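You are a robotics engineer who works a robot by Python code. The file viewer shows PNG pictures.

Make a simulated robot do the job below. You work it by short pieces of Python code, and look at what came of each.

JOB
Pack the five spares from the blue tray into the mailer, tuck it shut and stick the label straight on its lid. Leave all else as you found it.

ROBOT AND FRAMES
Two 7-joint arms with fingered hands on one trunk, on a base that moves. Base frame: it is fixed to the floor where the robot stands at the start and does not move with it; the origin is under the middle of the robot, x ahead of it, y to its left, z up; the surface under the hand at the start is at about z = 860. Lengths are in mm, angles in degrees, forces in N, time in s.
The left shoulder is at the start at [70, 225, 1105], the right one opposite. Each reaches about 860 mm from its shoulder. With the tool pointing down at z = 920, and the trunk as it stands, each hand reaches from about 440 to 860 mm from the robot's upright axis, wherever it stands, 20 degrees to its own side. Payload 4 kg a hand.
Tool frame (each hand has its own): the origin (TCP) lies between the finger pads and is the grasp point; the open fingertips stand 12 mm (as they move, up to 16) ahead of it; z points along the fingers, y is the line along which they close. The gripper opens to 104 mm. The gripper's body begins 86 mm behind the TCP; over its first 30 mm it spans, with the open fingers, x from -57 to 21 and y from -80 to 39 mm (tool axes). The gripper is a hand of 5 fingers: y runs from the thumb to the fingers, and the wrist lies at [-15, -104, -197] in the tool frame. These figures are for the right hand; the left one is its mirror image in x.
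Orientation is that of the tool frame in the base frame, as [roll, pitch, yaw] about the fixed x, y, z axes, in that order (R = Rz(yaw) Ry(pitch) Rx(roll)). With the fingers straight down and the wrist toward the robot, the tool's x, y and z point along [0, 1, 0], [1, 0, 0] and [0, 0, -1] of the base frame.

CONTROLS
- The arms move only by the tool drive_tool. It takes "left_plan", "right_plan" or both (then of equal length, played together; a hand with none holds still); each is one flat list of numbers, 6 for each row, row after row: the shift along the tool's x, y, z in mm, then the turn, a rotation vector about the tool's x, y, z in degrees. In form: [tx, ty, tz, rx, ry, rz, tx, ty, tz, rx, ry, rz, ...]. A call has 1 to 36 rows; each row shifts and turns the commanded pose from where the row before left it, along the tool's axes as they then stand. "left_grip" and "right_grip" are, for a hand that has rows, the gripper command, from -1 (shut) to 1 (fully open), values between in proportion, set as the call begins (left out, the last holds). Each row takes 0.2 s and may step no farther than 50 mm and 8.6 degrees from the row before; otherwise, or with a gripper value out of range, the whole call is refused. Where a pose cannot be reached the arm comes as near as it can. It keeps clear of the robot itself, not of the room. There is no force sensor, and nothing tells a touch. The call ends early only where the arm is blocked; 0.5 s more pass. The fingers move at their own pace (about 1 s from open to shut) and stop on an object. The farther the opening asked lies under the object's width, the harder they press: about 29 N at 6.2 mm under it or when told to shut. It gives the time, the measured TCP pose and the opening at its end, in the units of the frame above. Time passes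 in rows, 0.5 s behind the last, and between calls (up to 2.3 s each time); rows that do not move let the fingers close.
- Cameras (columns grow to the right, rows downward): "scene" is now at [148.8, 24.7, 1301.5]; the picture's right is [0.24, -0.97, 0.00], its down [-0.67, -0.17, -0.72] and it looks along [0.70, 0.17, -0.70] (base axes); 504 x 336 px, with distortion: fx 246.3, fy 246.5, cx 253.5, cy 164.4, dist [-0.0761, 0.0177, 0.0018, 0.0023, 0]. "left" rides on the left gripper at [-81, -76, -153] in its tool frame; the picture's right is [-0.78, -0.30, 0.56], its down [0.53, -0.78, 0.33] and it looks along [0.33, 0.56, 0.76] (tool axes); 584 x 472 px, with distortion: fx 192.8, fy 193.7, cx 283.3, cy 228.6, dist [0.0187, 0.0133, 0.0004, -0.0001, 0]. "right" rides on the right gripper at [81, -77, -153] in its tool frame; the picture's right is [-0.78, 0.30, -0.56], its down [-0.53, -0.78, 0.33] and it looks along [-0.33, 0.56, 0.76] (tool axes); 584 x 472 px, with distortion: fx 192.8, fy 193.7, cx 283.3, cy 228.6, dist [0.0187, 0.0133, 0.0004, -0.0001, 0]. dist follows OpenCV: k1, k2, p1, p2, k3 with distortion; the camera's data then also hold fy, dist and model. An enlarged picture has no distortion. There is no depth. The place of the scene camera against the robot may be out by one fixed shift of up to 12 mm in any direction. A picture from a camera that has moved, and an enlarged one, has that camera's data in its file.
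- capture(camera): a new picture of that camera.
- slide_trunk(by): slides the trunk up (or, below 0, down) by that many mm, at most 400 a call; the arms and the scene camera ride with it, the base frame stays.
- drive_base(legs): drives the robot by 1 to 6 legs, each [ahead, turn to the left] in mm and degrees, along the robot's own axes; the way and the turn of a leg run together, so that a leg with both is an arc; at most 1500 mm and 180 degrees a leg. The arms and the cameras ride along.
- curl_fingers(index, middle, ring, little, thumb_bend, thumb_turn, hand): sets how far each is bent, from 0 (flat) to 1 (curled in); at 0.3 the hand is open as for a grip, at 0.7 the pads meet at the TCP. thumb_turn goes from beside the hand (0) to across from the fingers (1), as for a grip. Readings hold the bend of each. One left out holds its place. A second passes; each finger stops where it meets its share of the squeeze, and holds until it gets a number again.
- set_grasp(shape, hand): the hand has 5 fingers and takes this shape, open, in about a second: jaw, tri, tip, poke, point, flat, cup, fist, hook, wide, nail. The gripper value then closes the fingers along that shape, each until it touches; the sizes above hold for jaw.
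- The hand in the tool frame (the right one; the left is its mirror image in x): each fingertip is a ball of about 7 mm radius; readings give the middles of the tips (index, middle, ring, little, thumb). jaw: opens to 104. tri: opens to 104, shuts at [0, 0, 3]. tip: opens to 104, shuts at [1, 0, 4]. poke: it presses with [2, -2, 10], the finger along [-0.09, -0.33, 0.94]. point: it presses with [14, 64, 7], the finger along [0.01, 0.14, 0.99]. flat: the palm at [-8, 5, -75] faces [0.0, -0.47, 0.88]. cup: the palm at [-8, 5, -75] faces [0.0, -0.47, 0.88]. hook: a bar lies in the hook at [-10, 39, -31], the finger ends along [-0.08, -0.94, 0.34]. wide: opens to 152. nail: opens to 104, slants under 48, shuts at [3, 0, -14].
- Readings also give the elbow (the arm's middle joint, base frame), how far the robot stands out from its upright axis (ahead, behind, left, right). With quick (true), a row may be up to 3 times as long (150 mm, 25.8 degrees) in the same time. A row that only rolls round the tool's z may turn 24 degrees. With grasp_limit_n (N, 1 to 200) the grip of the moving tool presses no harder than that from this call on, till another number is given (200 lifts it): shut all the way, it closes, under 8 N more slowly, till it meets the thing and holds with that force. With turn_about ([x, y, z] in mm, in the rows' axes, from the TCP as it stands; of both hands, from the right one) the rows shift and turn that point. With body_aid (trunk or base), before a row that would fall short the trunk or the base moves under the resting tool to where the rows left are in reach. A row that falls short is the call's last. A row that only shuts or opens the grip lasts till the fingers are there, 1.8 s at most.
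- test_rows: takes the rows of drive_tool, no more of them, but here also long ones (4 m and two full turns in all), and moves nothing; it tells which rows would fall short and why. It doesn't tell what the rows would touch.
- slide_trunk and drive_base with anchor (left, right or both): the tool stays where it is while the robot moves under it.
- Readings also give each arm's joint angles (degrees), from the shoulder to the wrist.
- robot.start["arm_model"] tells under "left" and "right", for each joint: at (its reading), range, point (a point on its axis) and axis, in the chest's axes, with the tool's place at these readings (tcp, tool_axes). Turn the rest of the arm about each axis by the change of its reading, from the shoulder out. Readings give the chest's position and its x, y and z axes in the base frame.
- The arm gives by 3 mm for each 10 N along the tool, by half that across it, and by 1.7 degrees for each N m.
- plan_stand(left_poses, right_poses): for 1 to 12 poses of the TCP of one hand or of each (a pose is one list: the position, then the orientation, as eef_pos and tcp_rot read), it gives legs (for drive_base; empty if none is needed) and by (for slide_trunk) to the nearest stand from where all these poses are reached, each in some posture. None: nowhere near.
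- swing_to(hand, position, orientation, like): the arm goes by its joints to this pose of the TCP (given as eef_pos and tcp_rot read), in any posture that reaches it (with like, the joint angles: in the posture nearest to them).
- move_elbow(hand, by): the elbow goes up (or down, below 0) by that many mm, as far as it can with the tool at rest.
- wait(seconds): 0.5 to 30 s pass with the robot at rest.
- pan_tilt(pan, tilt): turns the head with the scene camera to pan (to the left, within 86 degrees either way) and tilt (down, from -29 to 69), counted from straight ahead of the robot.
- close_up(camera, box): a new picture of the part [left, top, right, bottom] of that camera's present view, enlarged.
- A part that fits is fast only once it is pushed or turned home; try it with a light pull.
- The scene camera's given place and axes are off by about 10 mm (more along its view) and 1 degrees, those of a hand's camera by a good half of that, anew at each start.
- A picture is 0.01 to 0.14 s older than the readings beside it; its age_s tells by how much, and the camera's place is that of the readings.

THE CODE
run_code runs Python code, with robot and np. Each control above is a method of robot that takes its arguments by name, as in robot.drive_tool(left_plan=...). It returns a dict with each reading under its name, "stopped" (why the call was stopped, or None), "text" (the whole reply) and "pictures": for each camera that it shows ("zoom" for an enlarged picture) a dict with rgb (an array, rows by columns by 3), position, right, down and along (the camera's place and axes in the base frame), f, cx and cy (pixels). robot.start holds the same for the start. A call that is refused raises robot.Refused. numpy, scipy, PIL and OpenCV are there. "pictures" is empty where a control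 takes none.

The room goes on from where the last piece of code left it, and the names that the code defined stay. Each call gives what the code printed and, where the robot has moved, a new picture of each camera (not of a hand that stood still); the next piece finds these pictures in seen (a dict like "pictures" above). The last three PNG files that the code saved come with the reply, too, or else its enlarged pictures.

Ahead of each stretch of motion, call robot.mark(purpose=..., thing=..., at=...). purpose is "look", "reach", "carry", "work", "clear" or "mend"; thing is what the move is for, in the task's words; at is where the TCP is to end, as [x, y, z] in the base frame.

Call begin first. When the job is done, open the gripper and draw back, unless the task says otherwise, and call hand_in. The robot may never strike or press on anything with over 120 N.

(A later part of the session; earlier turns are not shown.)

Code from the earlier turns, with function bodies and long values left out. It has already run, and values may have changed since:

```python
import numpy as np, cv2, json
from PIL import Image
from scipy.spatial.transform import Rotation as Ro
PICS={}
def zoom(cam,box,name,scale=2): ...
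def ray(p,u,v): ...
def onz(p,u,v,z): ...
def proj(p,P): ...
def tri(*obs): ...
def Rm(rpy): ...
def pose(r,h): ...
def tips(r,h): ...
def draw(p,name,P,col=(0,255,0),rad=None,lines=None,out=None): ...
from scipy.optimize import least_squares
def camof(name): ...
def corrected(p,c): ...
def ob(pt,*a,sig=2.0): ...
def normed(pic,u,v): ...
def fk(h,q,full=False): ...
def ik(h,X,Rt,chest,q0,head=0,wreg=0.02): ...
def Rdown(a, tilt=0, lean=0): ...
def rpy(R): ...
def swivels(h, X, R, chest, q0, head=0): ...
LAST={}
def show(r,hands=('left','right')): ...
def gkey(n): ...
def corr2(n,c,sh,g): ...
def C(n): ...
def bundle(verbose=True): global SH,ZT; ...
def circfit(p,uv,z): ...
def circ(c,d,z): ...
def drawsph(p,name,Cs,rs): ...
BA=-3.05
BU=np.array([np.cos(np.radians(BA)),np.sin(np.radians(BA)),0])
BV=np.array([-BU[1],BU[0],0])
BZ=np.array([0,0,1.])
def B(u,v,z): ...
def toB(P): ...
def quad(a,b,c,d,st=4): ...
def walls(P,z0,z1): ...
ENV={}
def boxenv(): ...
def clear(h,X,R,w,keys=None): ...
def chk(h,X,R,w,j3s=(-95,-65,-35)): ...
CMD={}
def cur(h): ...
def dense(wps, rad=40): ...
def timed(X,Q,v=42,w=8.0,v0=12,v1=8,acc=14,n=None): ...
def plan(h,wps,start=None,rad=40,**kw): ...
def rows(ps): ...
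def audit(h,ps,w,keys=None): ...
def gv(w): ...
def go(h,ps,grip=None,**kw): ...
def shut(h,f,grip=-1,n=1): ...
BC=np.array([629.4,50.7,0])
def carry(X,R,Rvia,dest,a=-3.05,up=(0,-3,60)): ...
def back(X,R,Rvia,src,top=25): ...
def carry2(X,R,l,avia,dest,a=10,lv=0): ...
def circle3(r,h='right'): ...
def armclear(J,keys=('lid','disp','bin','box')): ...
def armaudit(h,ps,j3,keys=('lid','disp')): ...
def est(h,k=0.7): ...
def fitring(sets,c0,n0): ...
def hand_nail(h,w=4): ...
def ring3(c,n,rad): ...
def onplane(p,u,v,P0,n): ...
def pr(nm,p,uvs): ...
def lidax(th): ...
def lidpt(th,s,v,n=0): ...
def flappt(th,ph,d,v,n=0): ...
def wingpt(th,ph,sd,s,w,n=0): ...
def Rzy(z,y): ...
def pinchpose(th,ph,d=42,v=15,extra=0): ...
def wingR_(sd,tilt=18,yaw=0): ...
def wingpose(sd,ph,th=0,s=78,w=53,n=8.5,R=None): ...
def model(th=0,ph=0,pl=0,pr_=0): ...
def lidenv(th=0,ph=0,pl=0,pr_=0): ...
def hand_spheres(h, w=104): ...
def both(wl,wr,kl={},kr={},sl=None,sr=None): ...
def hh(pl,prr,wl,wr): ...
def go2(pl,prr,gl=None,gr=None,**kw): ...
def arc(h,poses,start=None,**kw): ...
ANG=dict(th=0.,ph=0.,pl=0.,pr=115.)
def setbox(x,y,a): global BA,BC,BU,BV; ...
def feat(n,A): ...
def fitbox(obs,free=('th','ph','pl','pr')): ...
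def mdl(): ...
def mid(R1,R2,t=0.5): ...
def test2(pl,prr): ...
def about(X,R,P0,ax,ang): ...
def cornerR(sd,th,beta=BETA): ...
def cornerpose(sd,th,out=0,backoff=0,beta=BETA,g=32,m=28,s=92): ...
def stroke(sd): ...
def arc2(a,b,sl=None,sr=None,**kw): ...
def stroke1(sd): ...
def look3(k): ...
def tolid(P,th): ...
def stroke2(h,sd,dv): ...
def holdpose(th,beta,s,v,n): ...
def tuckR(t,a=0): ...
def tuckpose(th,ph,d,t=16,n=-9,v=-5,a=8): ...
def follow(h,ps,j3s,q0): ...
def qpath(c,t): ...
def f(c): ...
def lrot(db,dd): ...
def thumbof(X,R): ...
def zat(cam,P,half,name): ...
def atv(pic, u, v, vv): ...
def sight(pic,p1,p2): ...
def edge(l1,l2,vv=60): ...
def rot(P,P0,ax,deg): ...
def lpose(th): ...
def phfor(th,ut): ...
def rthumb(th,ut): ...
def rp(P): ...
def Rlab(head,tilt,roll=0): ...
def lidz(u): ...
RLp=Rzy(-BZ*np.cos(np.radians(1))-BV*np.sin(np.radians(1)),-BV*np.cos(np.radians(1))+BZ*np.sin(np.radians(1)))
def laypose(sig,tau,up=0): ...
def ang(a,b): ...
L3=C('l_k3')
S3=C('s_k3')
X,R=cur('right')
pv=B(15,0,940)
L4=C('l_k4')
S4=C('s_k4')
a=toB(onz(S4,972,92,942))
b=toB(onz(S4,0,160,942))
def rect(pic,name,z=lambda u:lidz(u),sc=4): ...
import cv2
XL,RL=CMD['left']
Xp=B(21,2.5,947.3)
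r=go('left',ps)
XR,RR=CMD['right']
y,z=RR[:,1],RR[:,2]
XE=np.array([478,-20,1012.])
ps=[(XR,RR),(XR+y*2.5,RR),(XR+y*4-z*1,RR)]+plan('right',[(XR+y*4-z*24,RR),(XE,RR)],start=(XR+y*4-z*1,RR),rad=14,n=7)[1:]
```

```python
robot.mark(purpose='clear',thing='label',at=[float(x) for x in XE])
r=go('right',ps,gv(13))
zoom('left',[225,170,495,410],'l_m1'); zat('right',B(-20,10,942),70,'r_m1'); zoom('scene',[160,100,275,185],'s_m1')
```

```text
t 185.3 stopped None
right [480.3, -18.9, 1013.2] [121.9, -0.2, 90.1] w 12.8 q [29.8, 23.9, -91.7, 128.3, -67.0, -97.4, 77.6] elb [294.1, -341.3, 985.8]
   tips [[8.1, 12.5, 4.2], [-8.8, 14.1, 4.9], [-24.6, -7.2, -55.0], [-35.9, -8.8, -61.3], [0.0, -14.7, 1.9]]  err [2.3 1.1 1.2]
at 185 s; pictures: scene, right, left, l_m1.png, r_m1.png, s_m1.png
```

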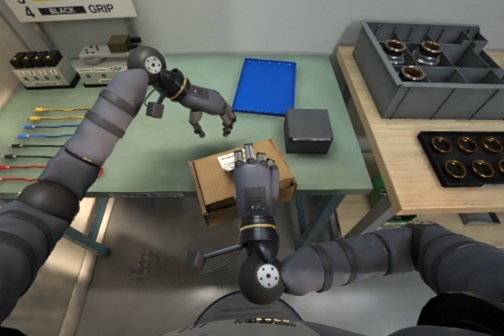

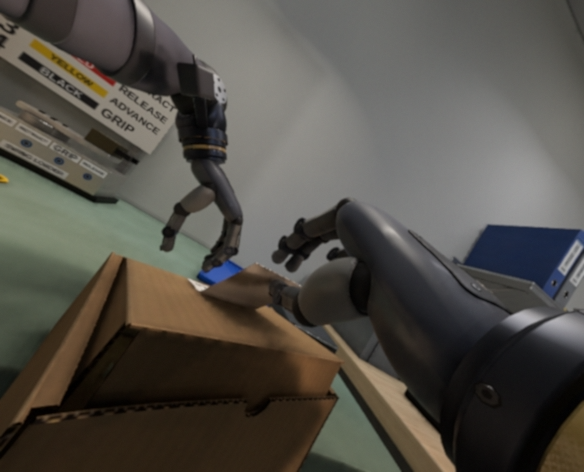

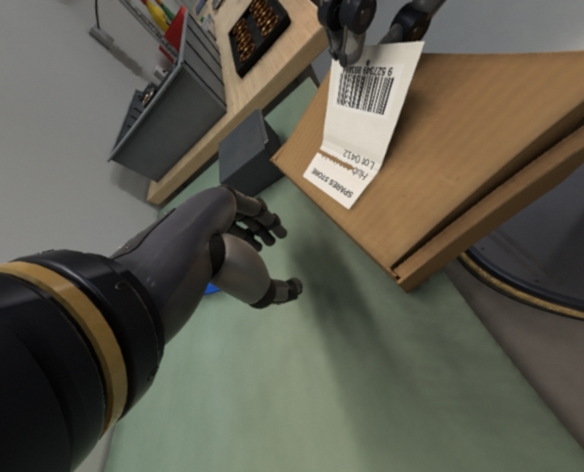

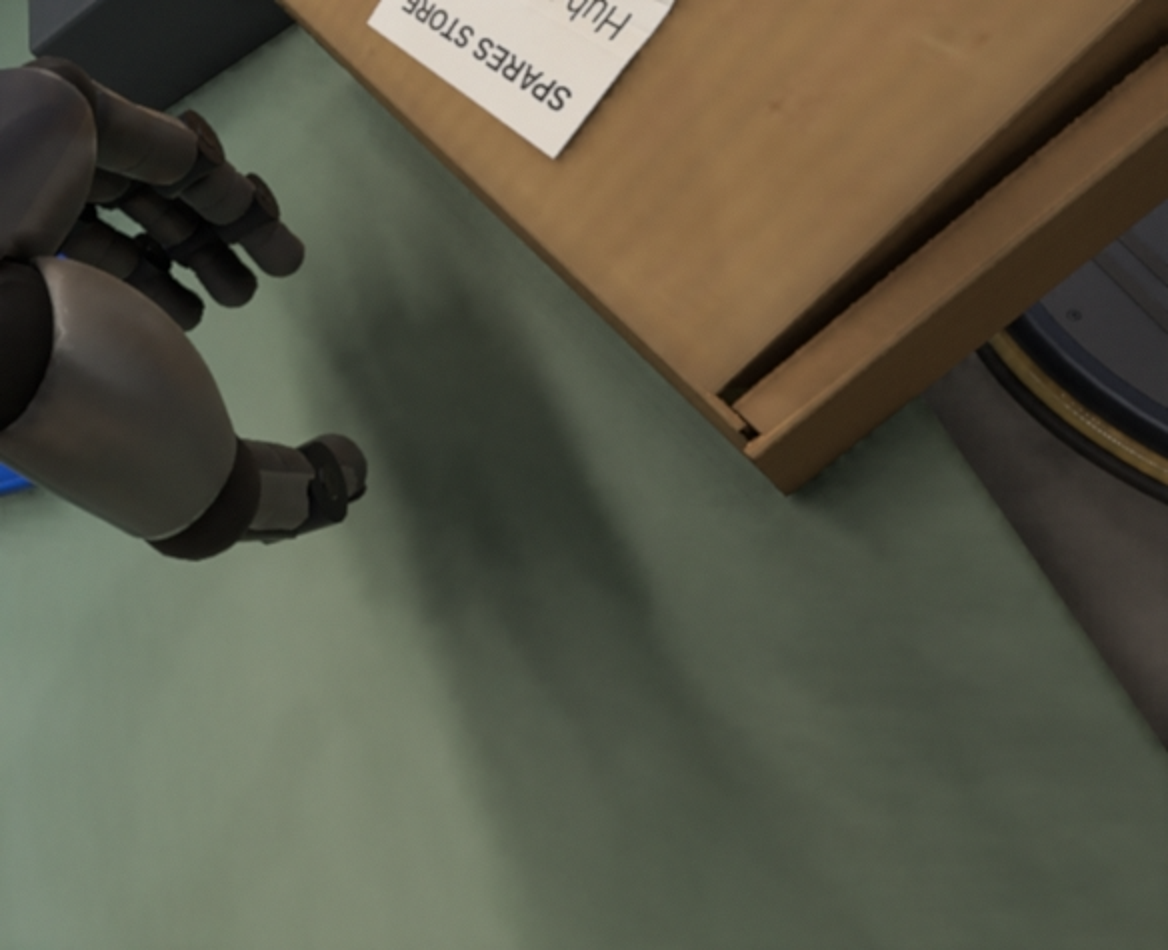

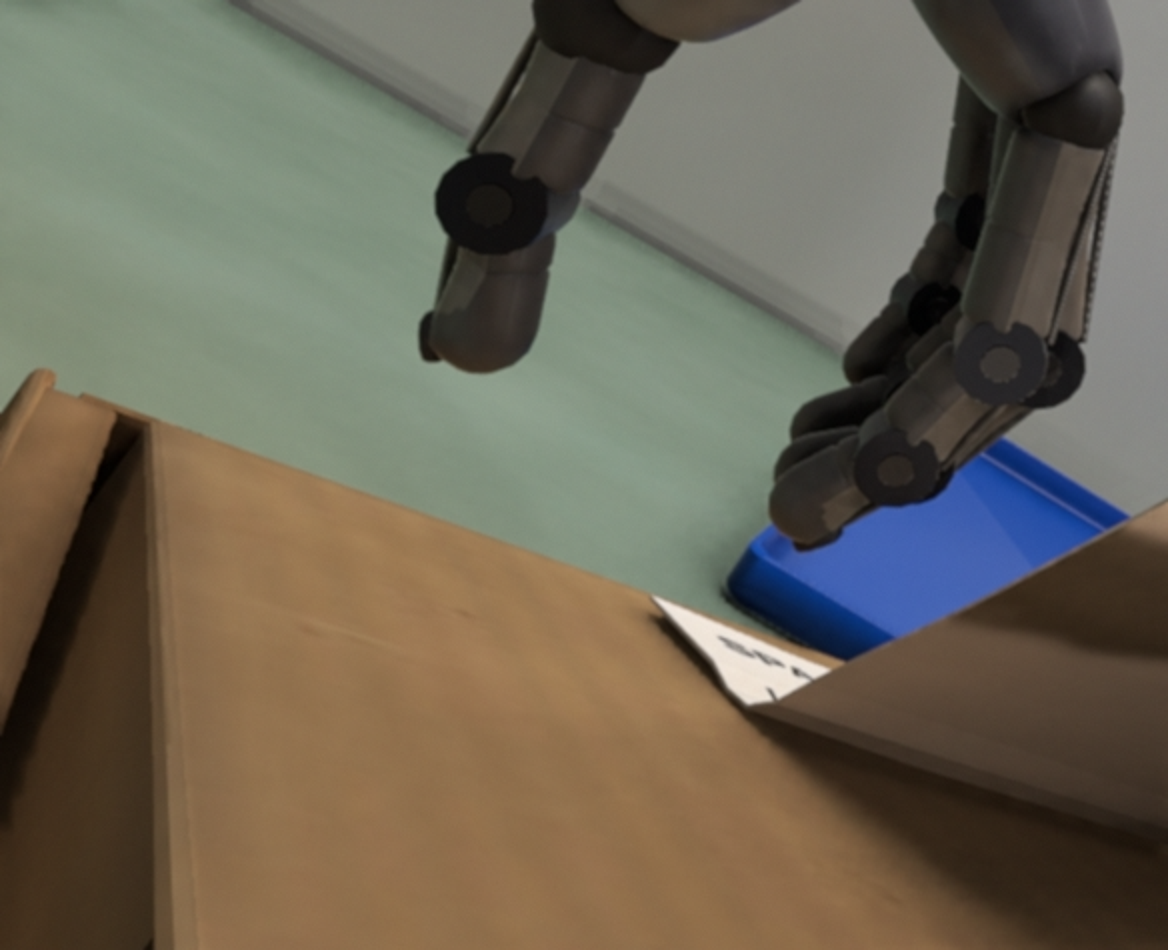

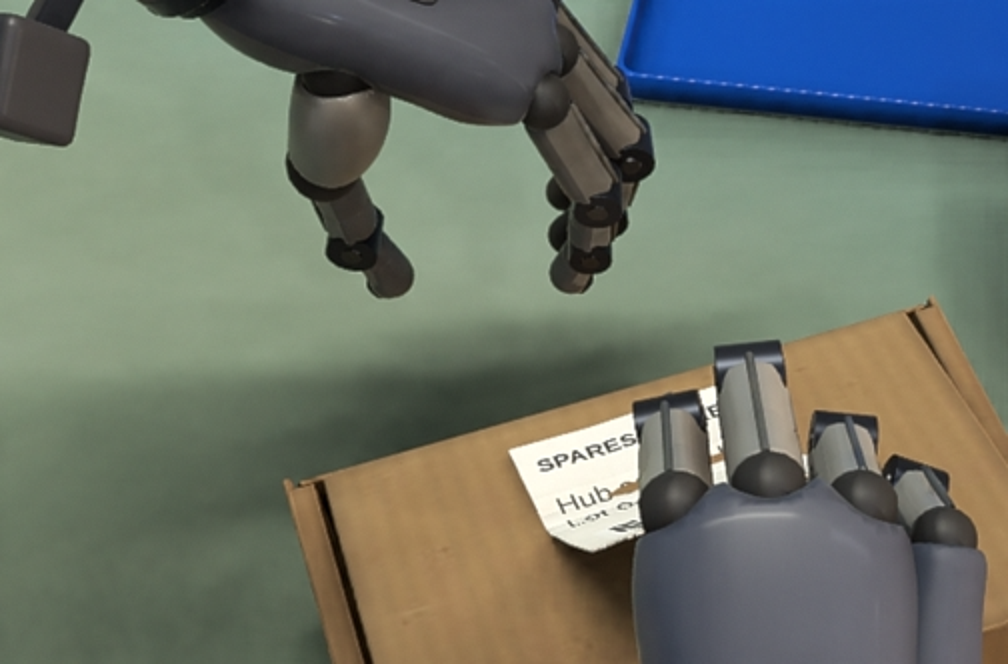

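```python
zoom('scene',[165,120,325,240],'s_n1'); zoom('right',[0,210,360,472],'r_n1'); zoom('right',[215,225,335,325],'r_n2')
```

```text
at 185 s; pictures: s_n1.png, r_n1.png, r_n2.png
```

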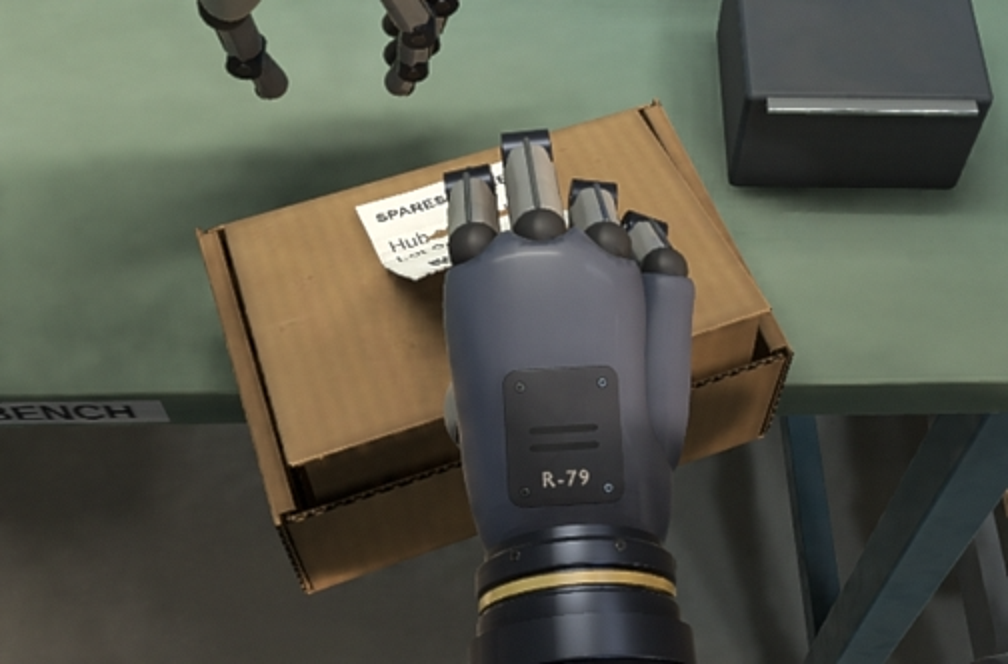

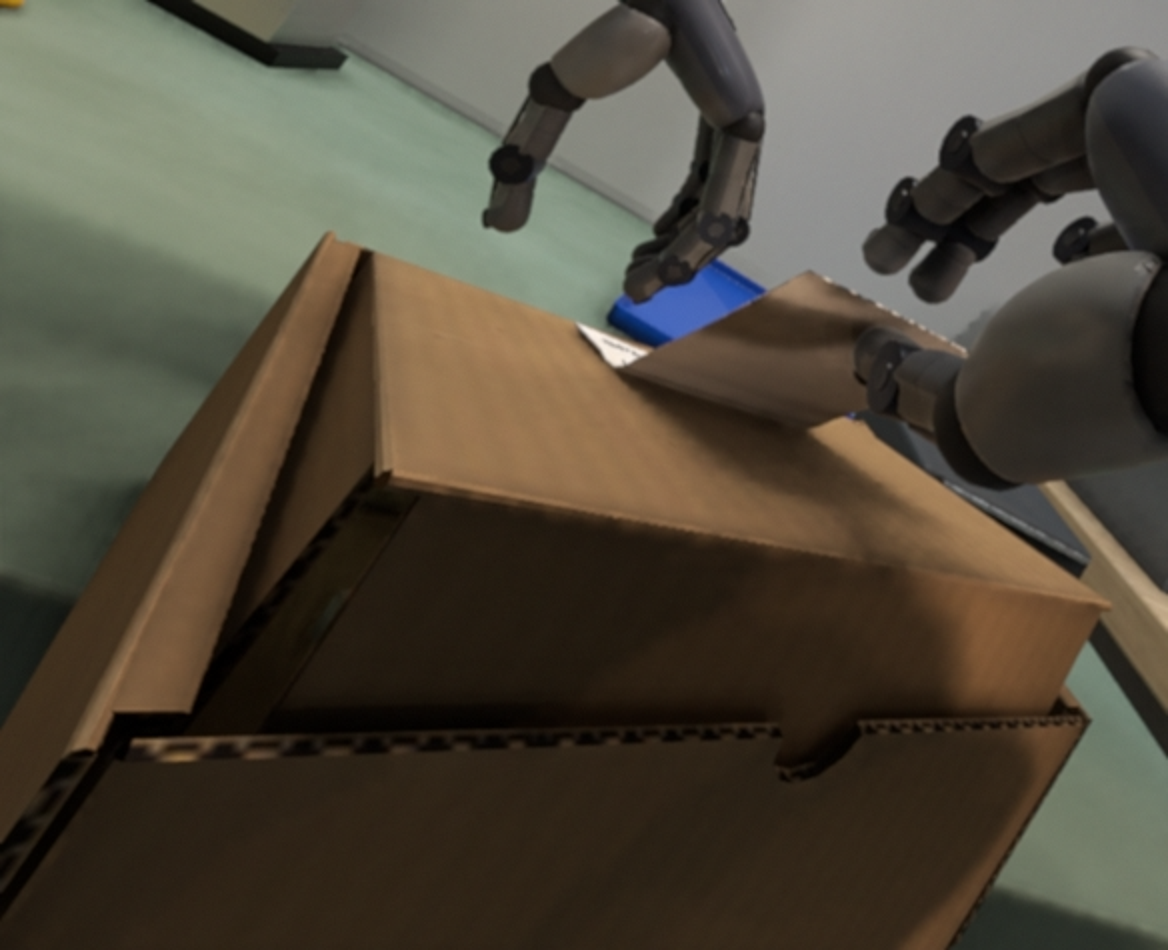

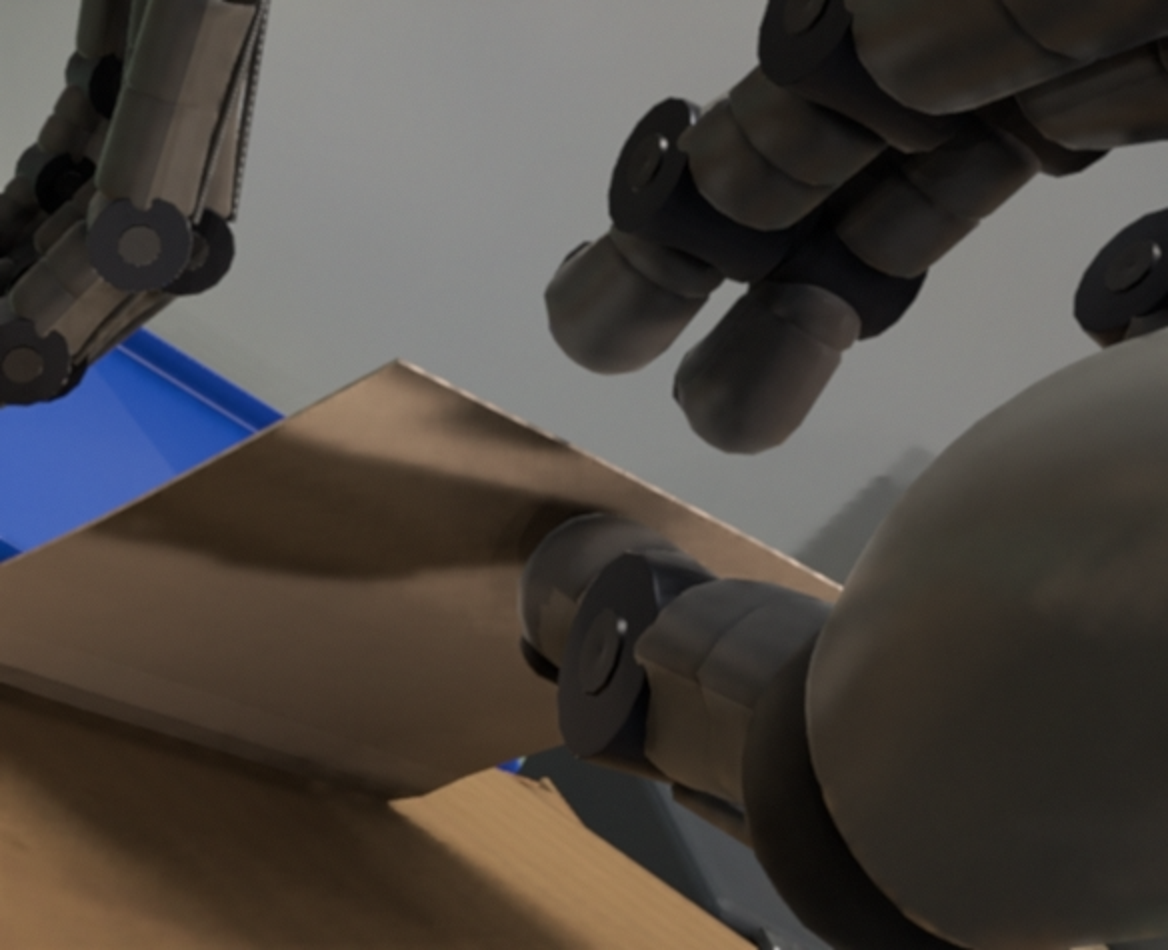

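```python
zoom('left',[260,0,584,300],'l_n1'); zoom('left',[300,0,450,120],'l_n2'); zoom('left',[290,110,410,220],'l_n3')
```

```text
at 185 s; pictures: l_n1.png, l_n2.png, l_n3.png
```

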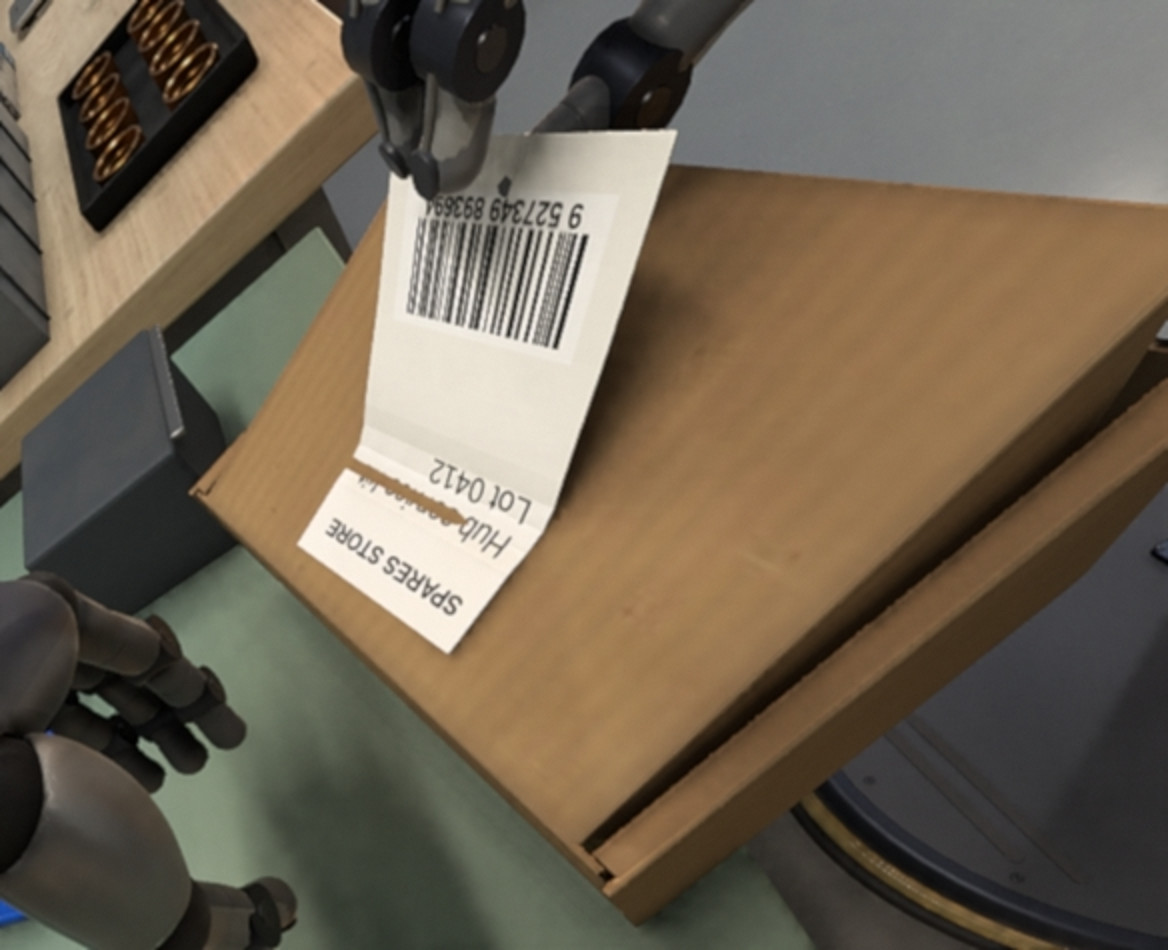

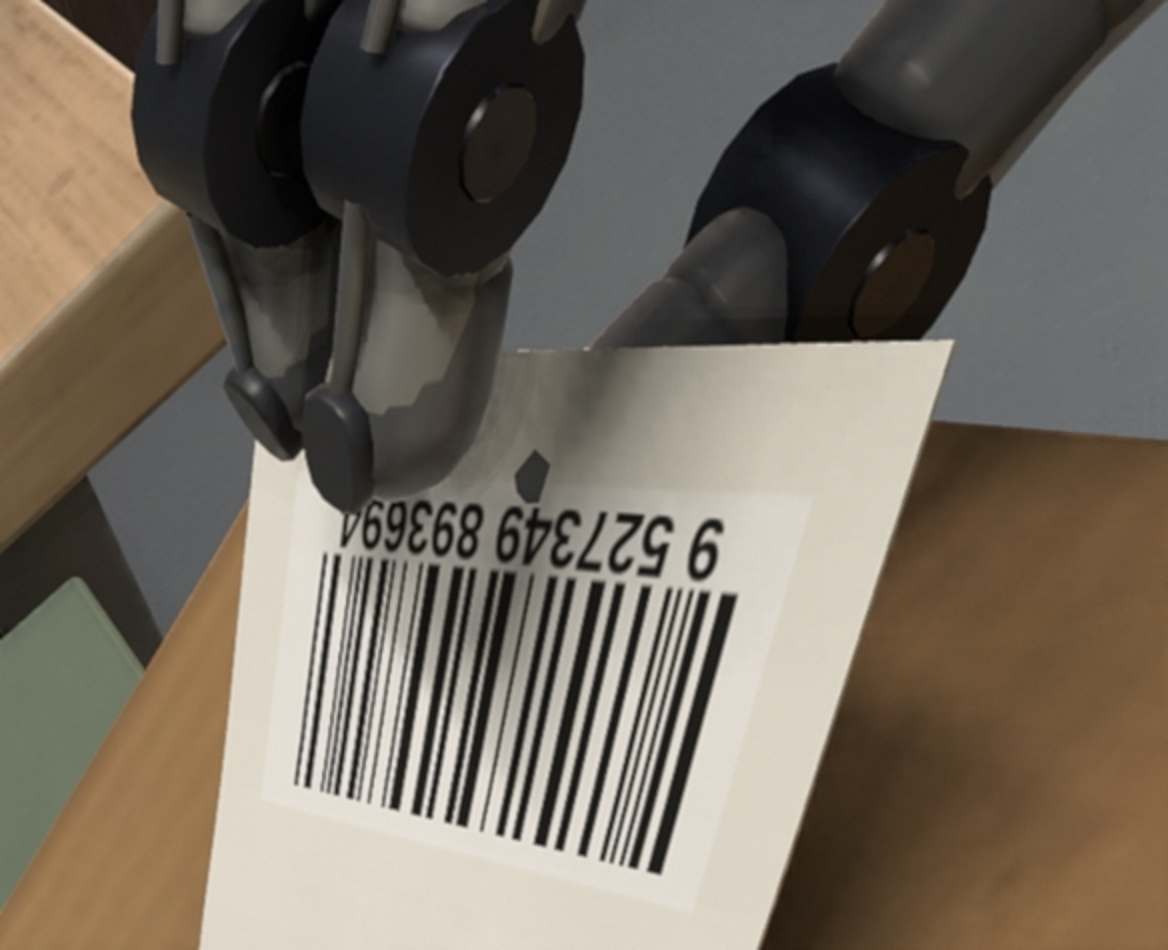

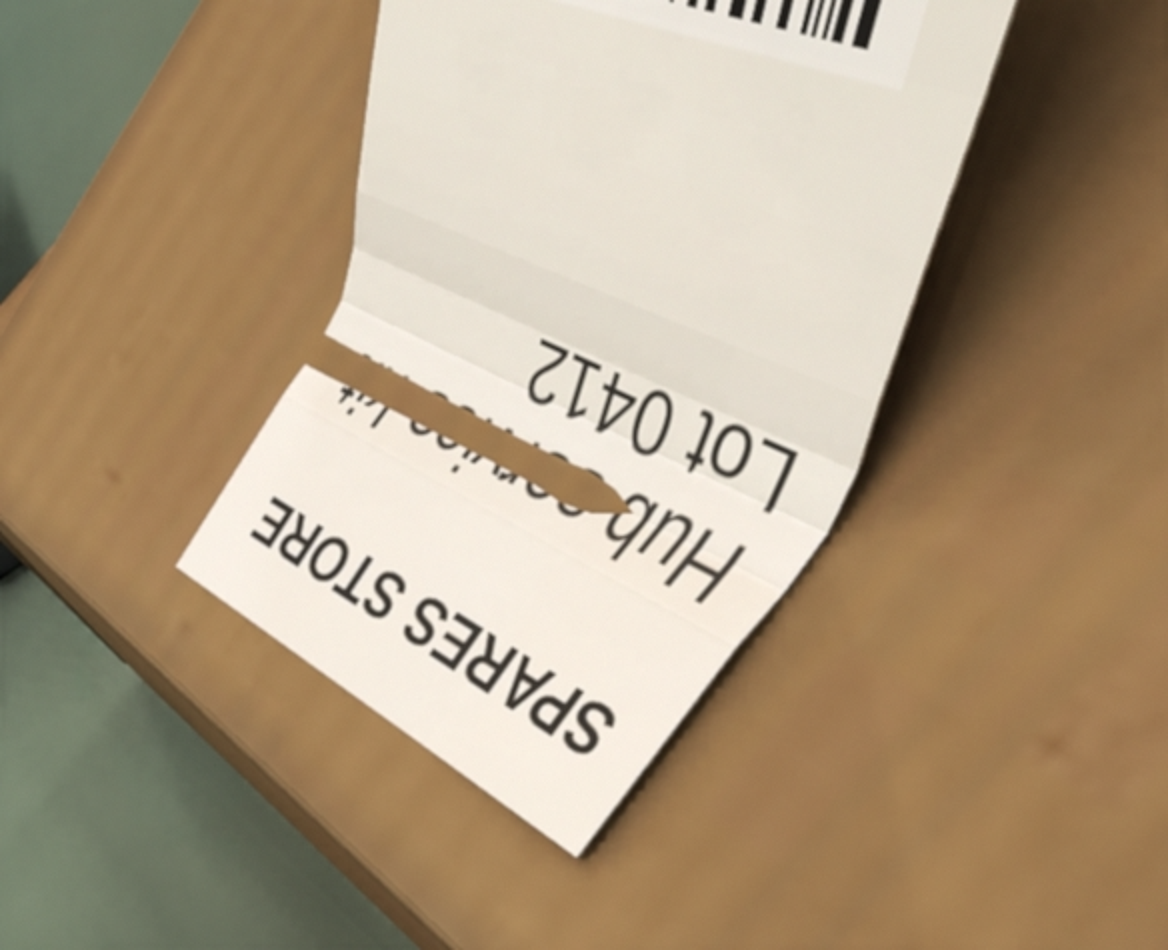

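```python
def loc(n,th):
    sd=1 if n[-1]=='L' else -1; k=n[:-1]; t=np.radians(th)
    return np.array({'Ft':(-73.3,sd*109.5,80),'Fb':(-73.3,sd*109.5,0),'Bt':(72,sd*109.5,80),'Bb':(72,sd*109.5,0),'notch':(-72.5,sd*11,78.5),
      'lid':(70-140*np.sin(t),sd*97,80.5+140*np.cos(t))}[k])
def fit6(obs,x0,flat=False):
    Q={o[0]:C(o[0]) for o in obs}
    def f(x):
        Rb=Ro.from_euler('xyz',x[3:6],degrees=True).as_matrix(); r=[]
        for pic,n,u,v in obs:
            X=x[:3]+Rb@loc(n,x[6]); q=Q[pic]; r+=list((proj(q,X)[0]-[u,v])*((X-q['position'])@q['along'])/(q['f']*q.get('scale',1)))
        return np.r_[r,(np.r_[x[2]-861,x[3:5]]*30 if flat else np.zeros(3))]
    s=least_squares(f,x0,loss='soft_l1',f_scale=1.5); print('pos',np.round(s.x[:3],1),'rpy',np.round(s.x[3:6],1),'th',round(s.x[6],1),'res',np.round(np.linalg.norm(s.fun[:2*len(obs)].reshape(-1,2),axis=1),1)); return s.x
obs=[('s_n1','BtL',195,231),('s_n1','BtR',658,100),('s_n1','FtL',276,522),('s_n1','FtR',795,352),('s_n1','FbL',308,595),('s_n1','FbR',765,435),('s_n1','lidL',287,466),('s_n1','lidR',772,309),
('r_n1','BtL',331,232),('r_n1','FtL',80,755),('r_n1','FtR',1090,718),('r_n1','lidL',380,475),('r_n1','lidR',1110,604),('r_n1','notchL',781,728),('r_n1','notchR',860,722),
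('l_n1','BtL',612,895),('l_n1','BtR',190,492),('l_n1','BbL',637,925)]
x6=fit6(obs,np.array([510,0,861,0,0,18,75.]))
Rb=Ro.from_euler('xyz',x6[3:6],degrees=True).as_matrix()
for n in ('FbL','FbR','BbL','BbR','BtL','BtR','lidL','lidR'): print(n,np.round(x6[:3]+Rb@loc(n,x6[6])))
S,L_,R_=C('s_n1'),C('l_n1'),C('r_n1')
print('bench edge',[np.round(onz(S,*p,861)) for p in ((0,392),(235,391),(800,383),(1000,381))])
for n,o in dict(TL=[(S,355,205),(L_,452,652),(R_,578,322)],H2L=[(S,385,268),(L_,548,530),(R_,617,367)],BL=[(S,416,280),(L_,677,130),(R_,808,271)]).items():
    P,e=tri(*o); print(n,P,'box',Rb.T@(P-x6[:3]),e)
print(tips(LAST,'right')[4], Rb.T@(tips(LAST,'right')[4]-x6[:3]))
```

```text
pos [502.5 -11.8 860.6] rpy [-0.5 -0.3 16.2] th 77.5 res [1.  1.4 1.  0.4 0.3 1.3 1.4 0.8 0.1 0.8 1.6 1.1 0.9 0.2 0.9 2.4 0.9 3.3]
FbL [402.  73. 859.]
FbR [ 463. -137.  861.]
BbL [541. 113. 860.]
BbR [602. -97. 862.]
BtL [541. 114. 940.]
BtR [602. -96. 942.]
lidL [411.  64. 970.]
lidR [ 465. -123.  972.]
bench edge [array([509., 220., 861.]), array([502., 110., 861.]), array([ 489., -157.,  861.]), array([ 484., -253.,  861.])]
TL [542.2  43.6 948.2] box [54.  41.4 87.7] [1.0, 0.9, 1.1]
H2L [506.2  30.6 954.6] box [15.9 38.9 94.3] [0.7, 0.9, 0.8]
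BL [ 462.4   13.9 1011.8] box [-30.5  34.6 151.7] [0.6, 1.7, 1.5]
[474.1 -18.9 999.7] [-28.4  -0.1 139.3]
at 185 s; pictures: none, as the robot has not moved
```

```python
setbox(502.5,-11.8,16.2); ANG.update(th=77.5,ph=97); lidenv(77.5,97,90,90)
def Rpress(yaw): return Ro.from_euler('z',yaw-3.2,degrees=True).as_matrix()@RLp
XL,RL=CMD['left']; XR,RR=CMD['right']
R1=Rpress(BA)
A=plan('left',[(XL+np.array([-12,-8,30.]),mid(RL,R1,0.25)),(B(37,1.5,982),R1),(B(37,1.5,964),R1)],start=(XL,RL),rad=16,n=7,v1=25)
pl=A+[(B(37,1.5,z),R1) for z in (959,954,950.5,948.5,948.5)]
prr=[(XR,RR)]*6+[(XR-BZ*d+BU*0.03*d,RR) for d in (2,5,10,15,18,19,19)]
print(len(pl),len(prr),hh(pl,prr,44,13)); test2(pl,prr); audit('left',pl[:8],44,('box','lid'))
print([np.round(toB(p[0])) for p in pl])
lidenv(92,88,90,90); print(clear('right',*prr[-1],13,('box','lid')))
```

```text
13 13 [115, 113, 108, 94, 75, 57, 40, 35, 35, 35, 35, 34, 34]
every row is in reach
7 rows {'box': (18, 'row', 7, 'sph', 23), 'lid': (5, 'row', 7, 'sph', 17)}
   every row is in reach
[array([133.,  30., 947.]), array([129.,  29., 956.]), array([122.,  27., 968.]), array([107.,  23., 978.]), array([ 85.,  16., 979.]), array([ 61.,   9., 981.]), array([ 41.,   3., 979.]), array([ 37.,   2., 964.]), array([ 37.,   2., 959.]), array([ 37.,   2., 954.]), array([ 37.,   2., 950.]), array([ 37.,   2., 948.]), array([ 37.,   2., 948.])]
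{'box': (42, 15), 'lid': (37, 16)}
at 185 s; pictures: scene
```

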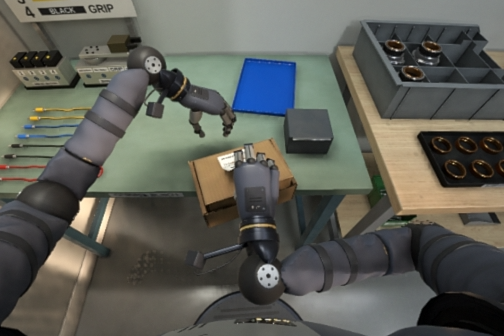

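```python
robot.mark(purpose='mend',thing='mailer: pin it on the bench',at=[float(x) for x in pl[-1][0]])
r=go2(pl,prr); print([toB(t) for t in tips(r,'left')],toB(tips(r,'right')[4]))
zoom('scene',[165,120,325,240],'s_o1'); zoom('right',[0,180,360,472],'r_o1'); zoom('left',[210,110,520,420],'l_o1')
```

```text
t 188.2 stopped None
left [537.9, -0.6, 951.8] [179.4, -0.4, 16.0] w 44.2 q [38.4, 19.8, -43.1, 106.5, 56.4, -82.3, -18.1] elb [344.1, 324.8, 1016.6]
right [478.3, -19.8, 994.2] [122.0, -0.2, 89.9] w 12.2 q [28.3, 24.3, -92.5, 125.2, -68.5, -96.5, 80.8] elb [285.0, -339.8, 982.8]
   err L [ 0.3 -0.6  3.3] R [-0.2  0.   1.2]
[array([ 31.6, -27.9, 948.2]), array([ 48.1, -27.9, 948.7]), array([ 63.9, -29.1, 952.2]), array([ 79.6, -31.2, 964.6]), array([ 37.2,  29.4, 948.9])] [-31.    0.4 978.8]
at 188 s; pictures: scene, right, left, s_o1.png, r_o1.png, l_o1.png
```

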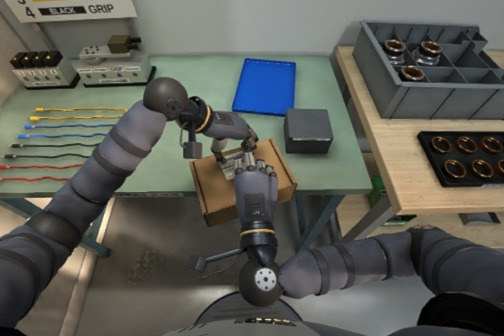

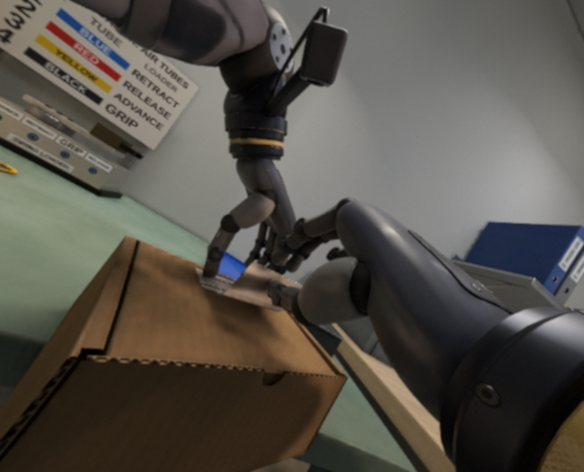

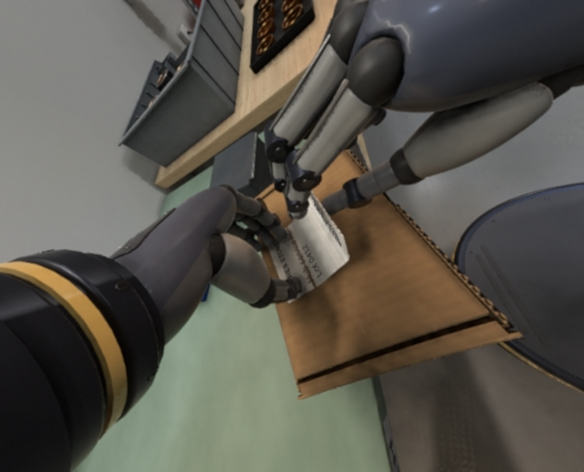

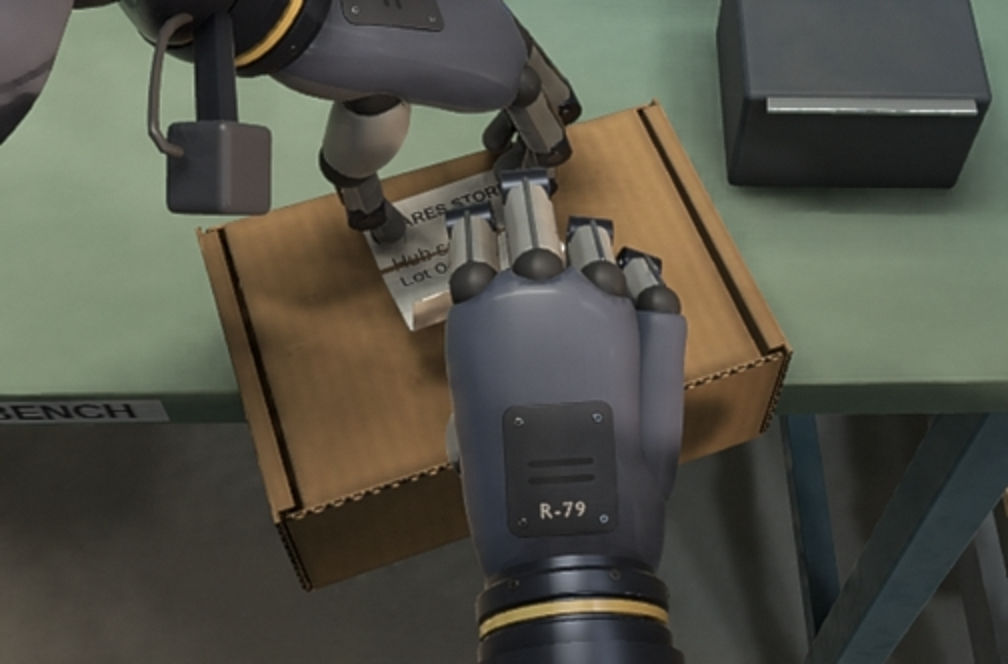

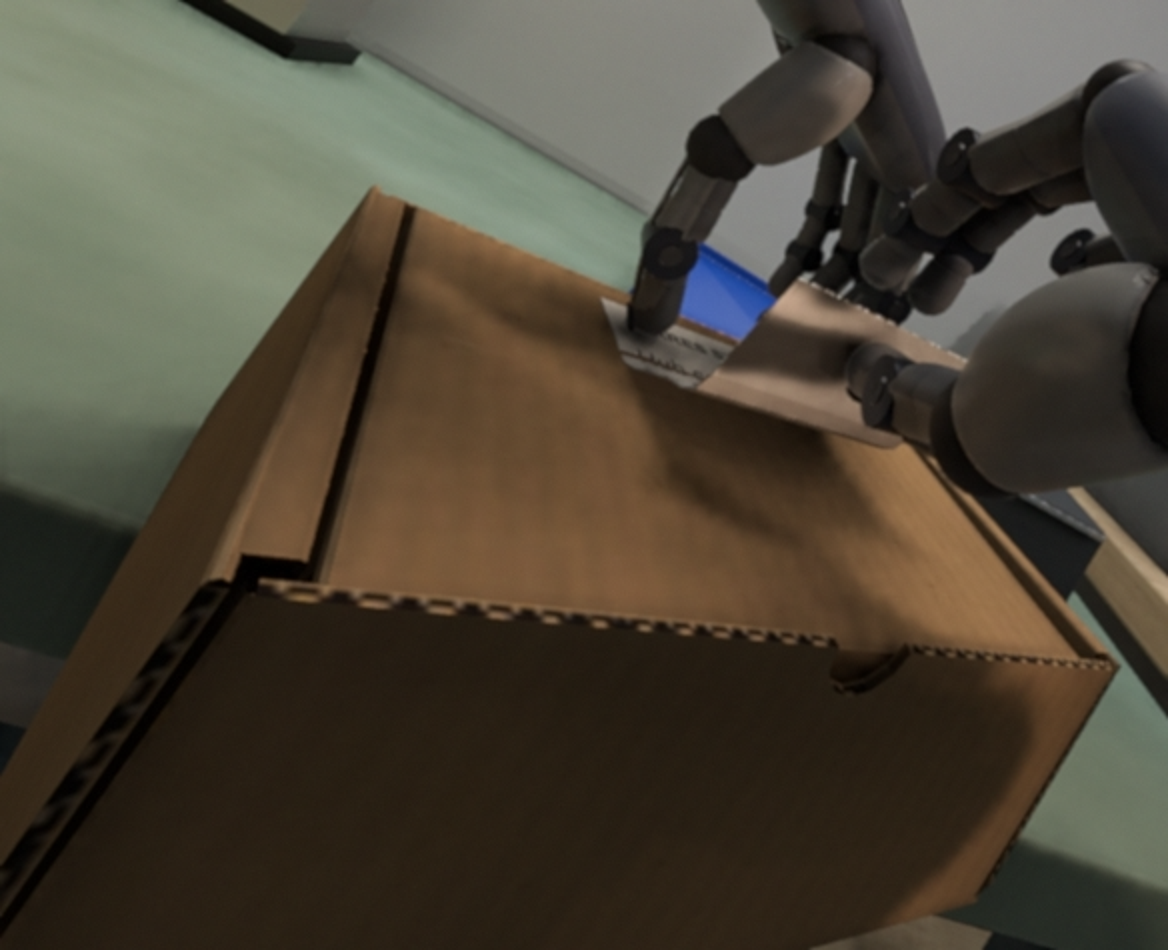

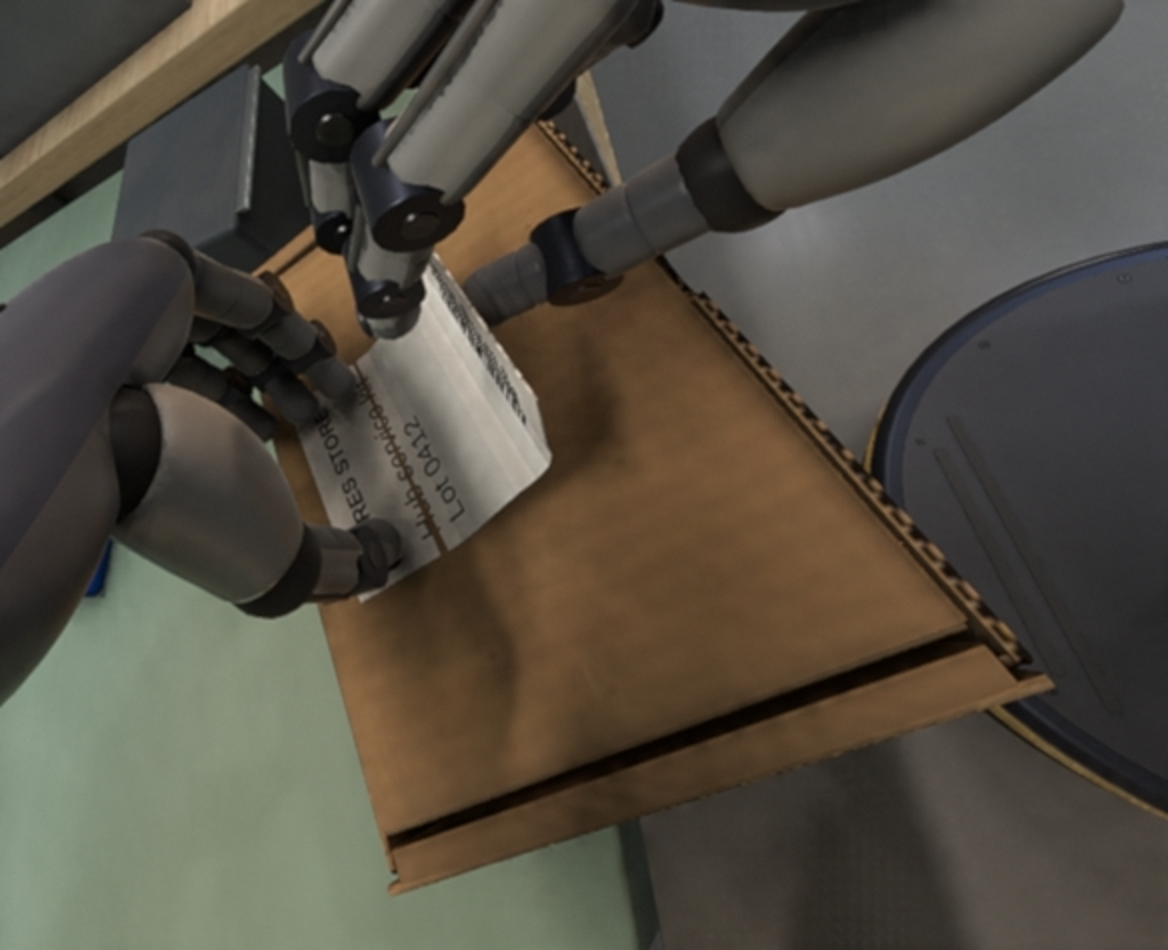

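```python
ANG.update(th=92,ph=88)
b0=np.array([502.5,-11.8,16.2]); b1=np.array([616,46,0.])
XL0,RL0=CMD['left']; XR0,RR0=CMD['right']; thv=np.array(LAST['right_fingertips'][4]); T0=XR0+RR0@thv
def rigid(f):
    b=b0+(b1-b0)*f; Rz=Ro.from_euler('z',b[2]-b0[2],degrees=True).as_matrix(); c0=np.r_[b0[:2],0]; c=np.r_[b[:2],0]
    return (c+Rz@(XL0-c0),Rz@RL0),(c+Rz@(T0-c0)-RR0@thv,RR0)
fs=[0,0.03,0.09,0.17,0.25,0.3]
pl=[rigid(f)[0] for f in fs]; prr=[rigid(f)[1] for f in fs]
print('tray min x',ENV['tray'][:,0].min(),ENV['tray'][:,1].max())
allf=np.linspace(0,1,12); test2([rigid(f)[0] for f in allf],[rigid(f)[1] for f in allf]); print(hh([rigid(f)[0] for f in allf],[rigid(f)[1] for f in allf],44,13))
robot.mark(purpose='mend',thing='mailer: slide it back onto the bench',at=[float(x) for x in rigid(1)[0][0]])
r=go2(pl,prr)
setbox(*(b0+(b1-b0)*0.3)); zoom('scene',[160,105,320,225],'s_o2'); draw(C('s_o2'),'s_o2',None,lines=mdl()[:3]); zoom('left',[210,110,520,420],'l_o2')
```

```text
tray min x 749.5 6.5
every row is in reach
[34, 34, 34, 35, 34, 34, 34, 33, 33, 33, 33, 33]
t 190.4 stopped None
left [570.6, 13.7, 952.9] [178.8, -0.3, 11.4] w 43.0 q [42.1, 19.5, -41.8, 97.7, 63.0, -81.8, -28.5] elb [357.5, 323.9, 1029.4]
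right [511.8, -0.7, 994.1] [122.0, -0.2, 89.9] w 12.5 q [30.5, 21.0, -88.7, 119.9, -64.2, -93.1, 81.6] elb [303.4, -326.3, 980.5]
   err L [-1.9 -0.6  4.4] R [-0.2 -0.7  1.1]
at 191 s; pictures: scene, right, left, s_o2.png, l_o2.png
```

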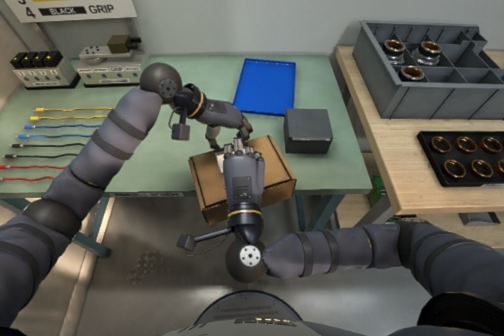

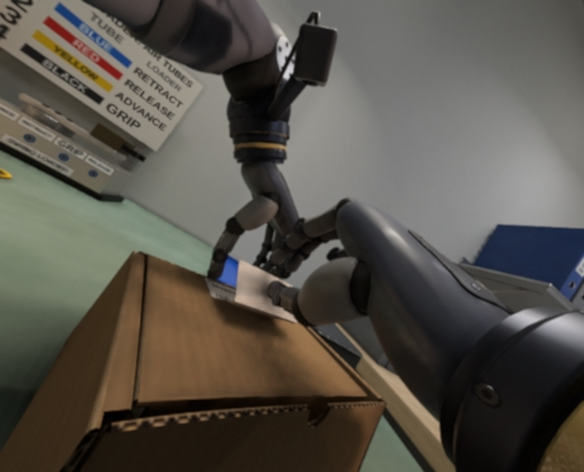

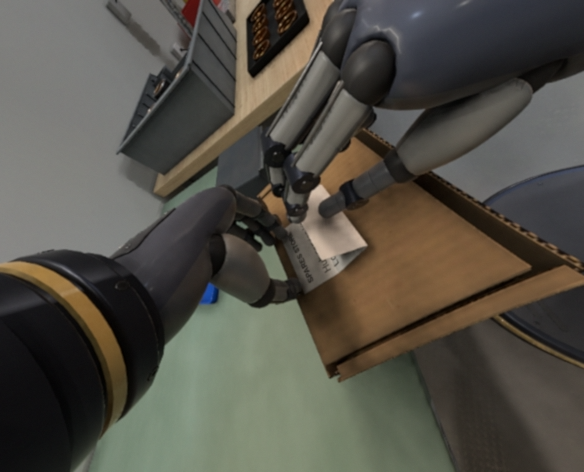

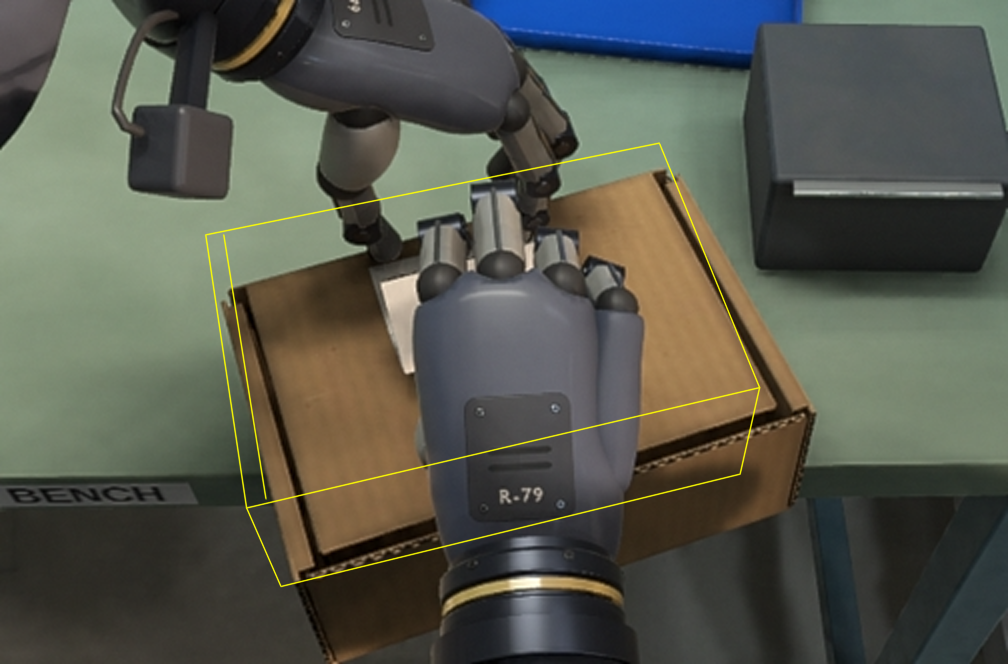

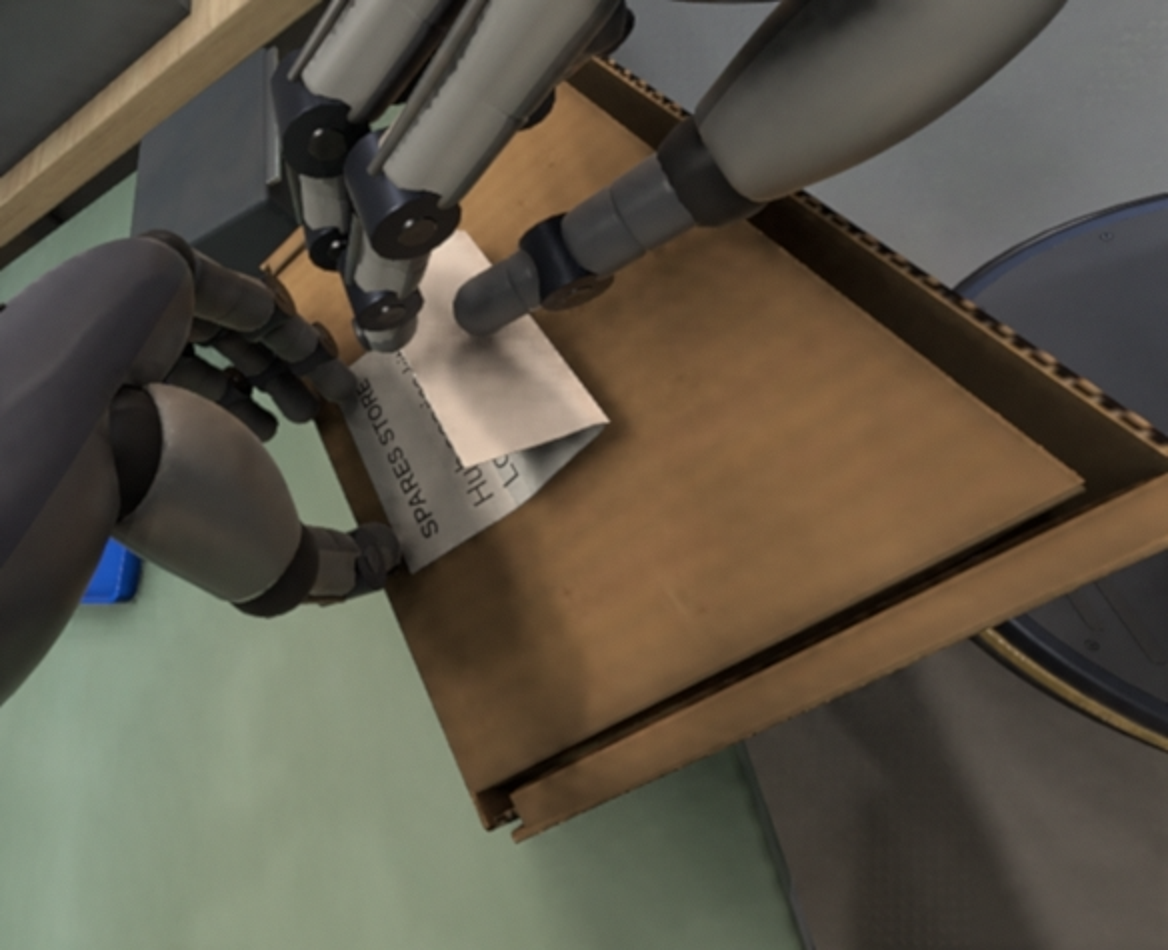

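```python
zoom('right',[0,200,420,472],'r_p1'); zoom('left',[300,320,400,400],'l_p1'); zoom('scene',[175,125,310,235],'s_p1')
```

```text
at 191 s; pictures: r_p1.png, l_p1.png, s_p1.png
```

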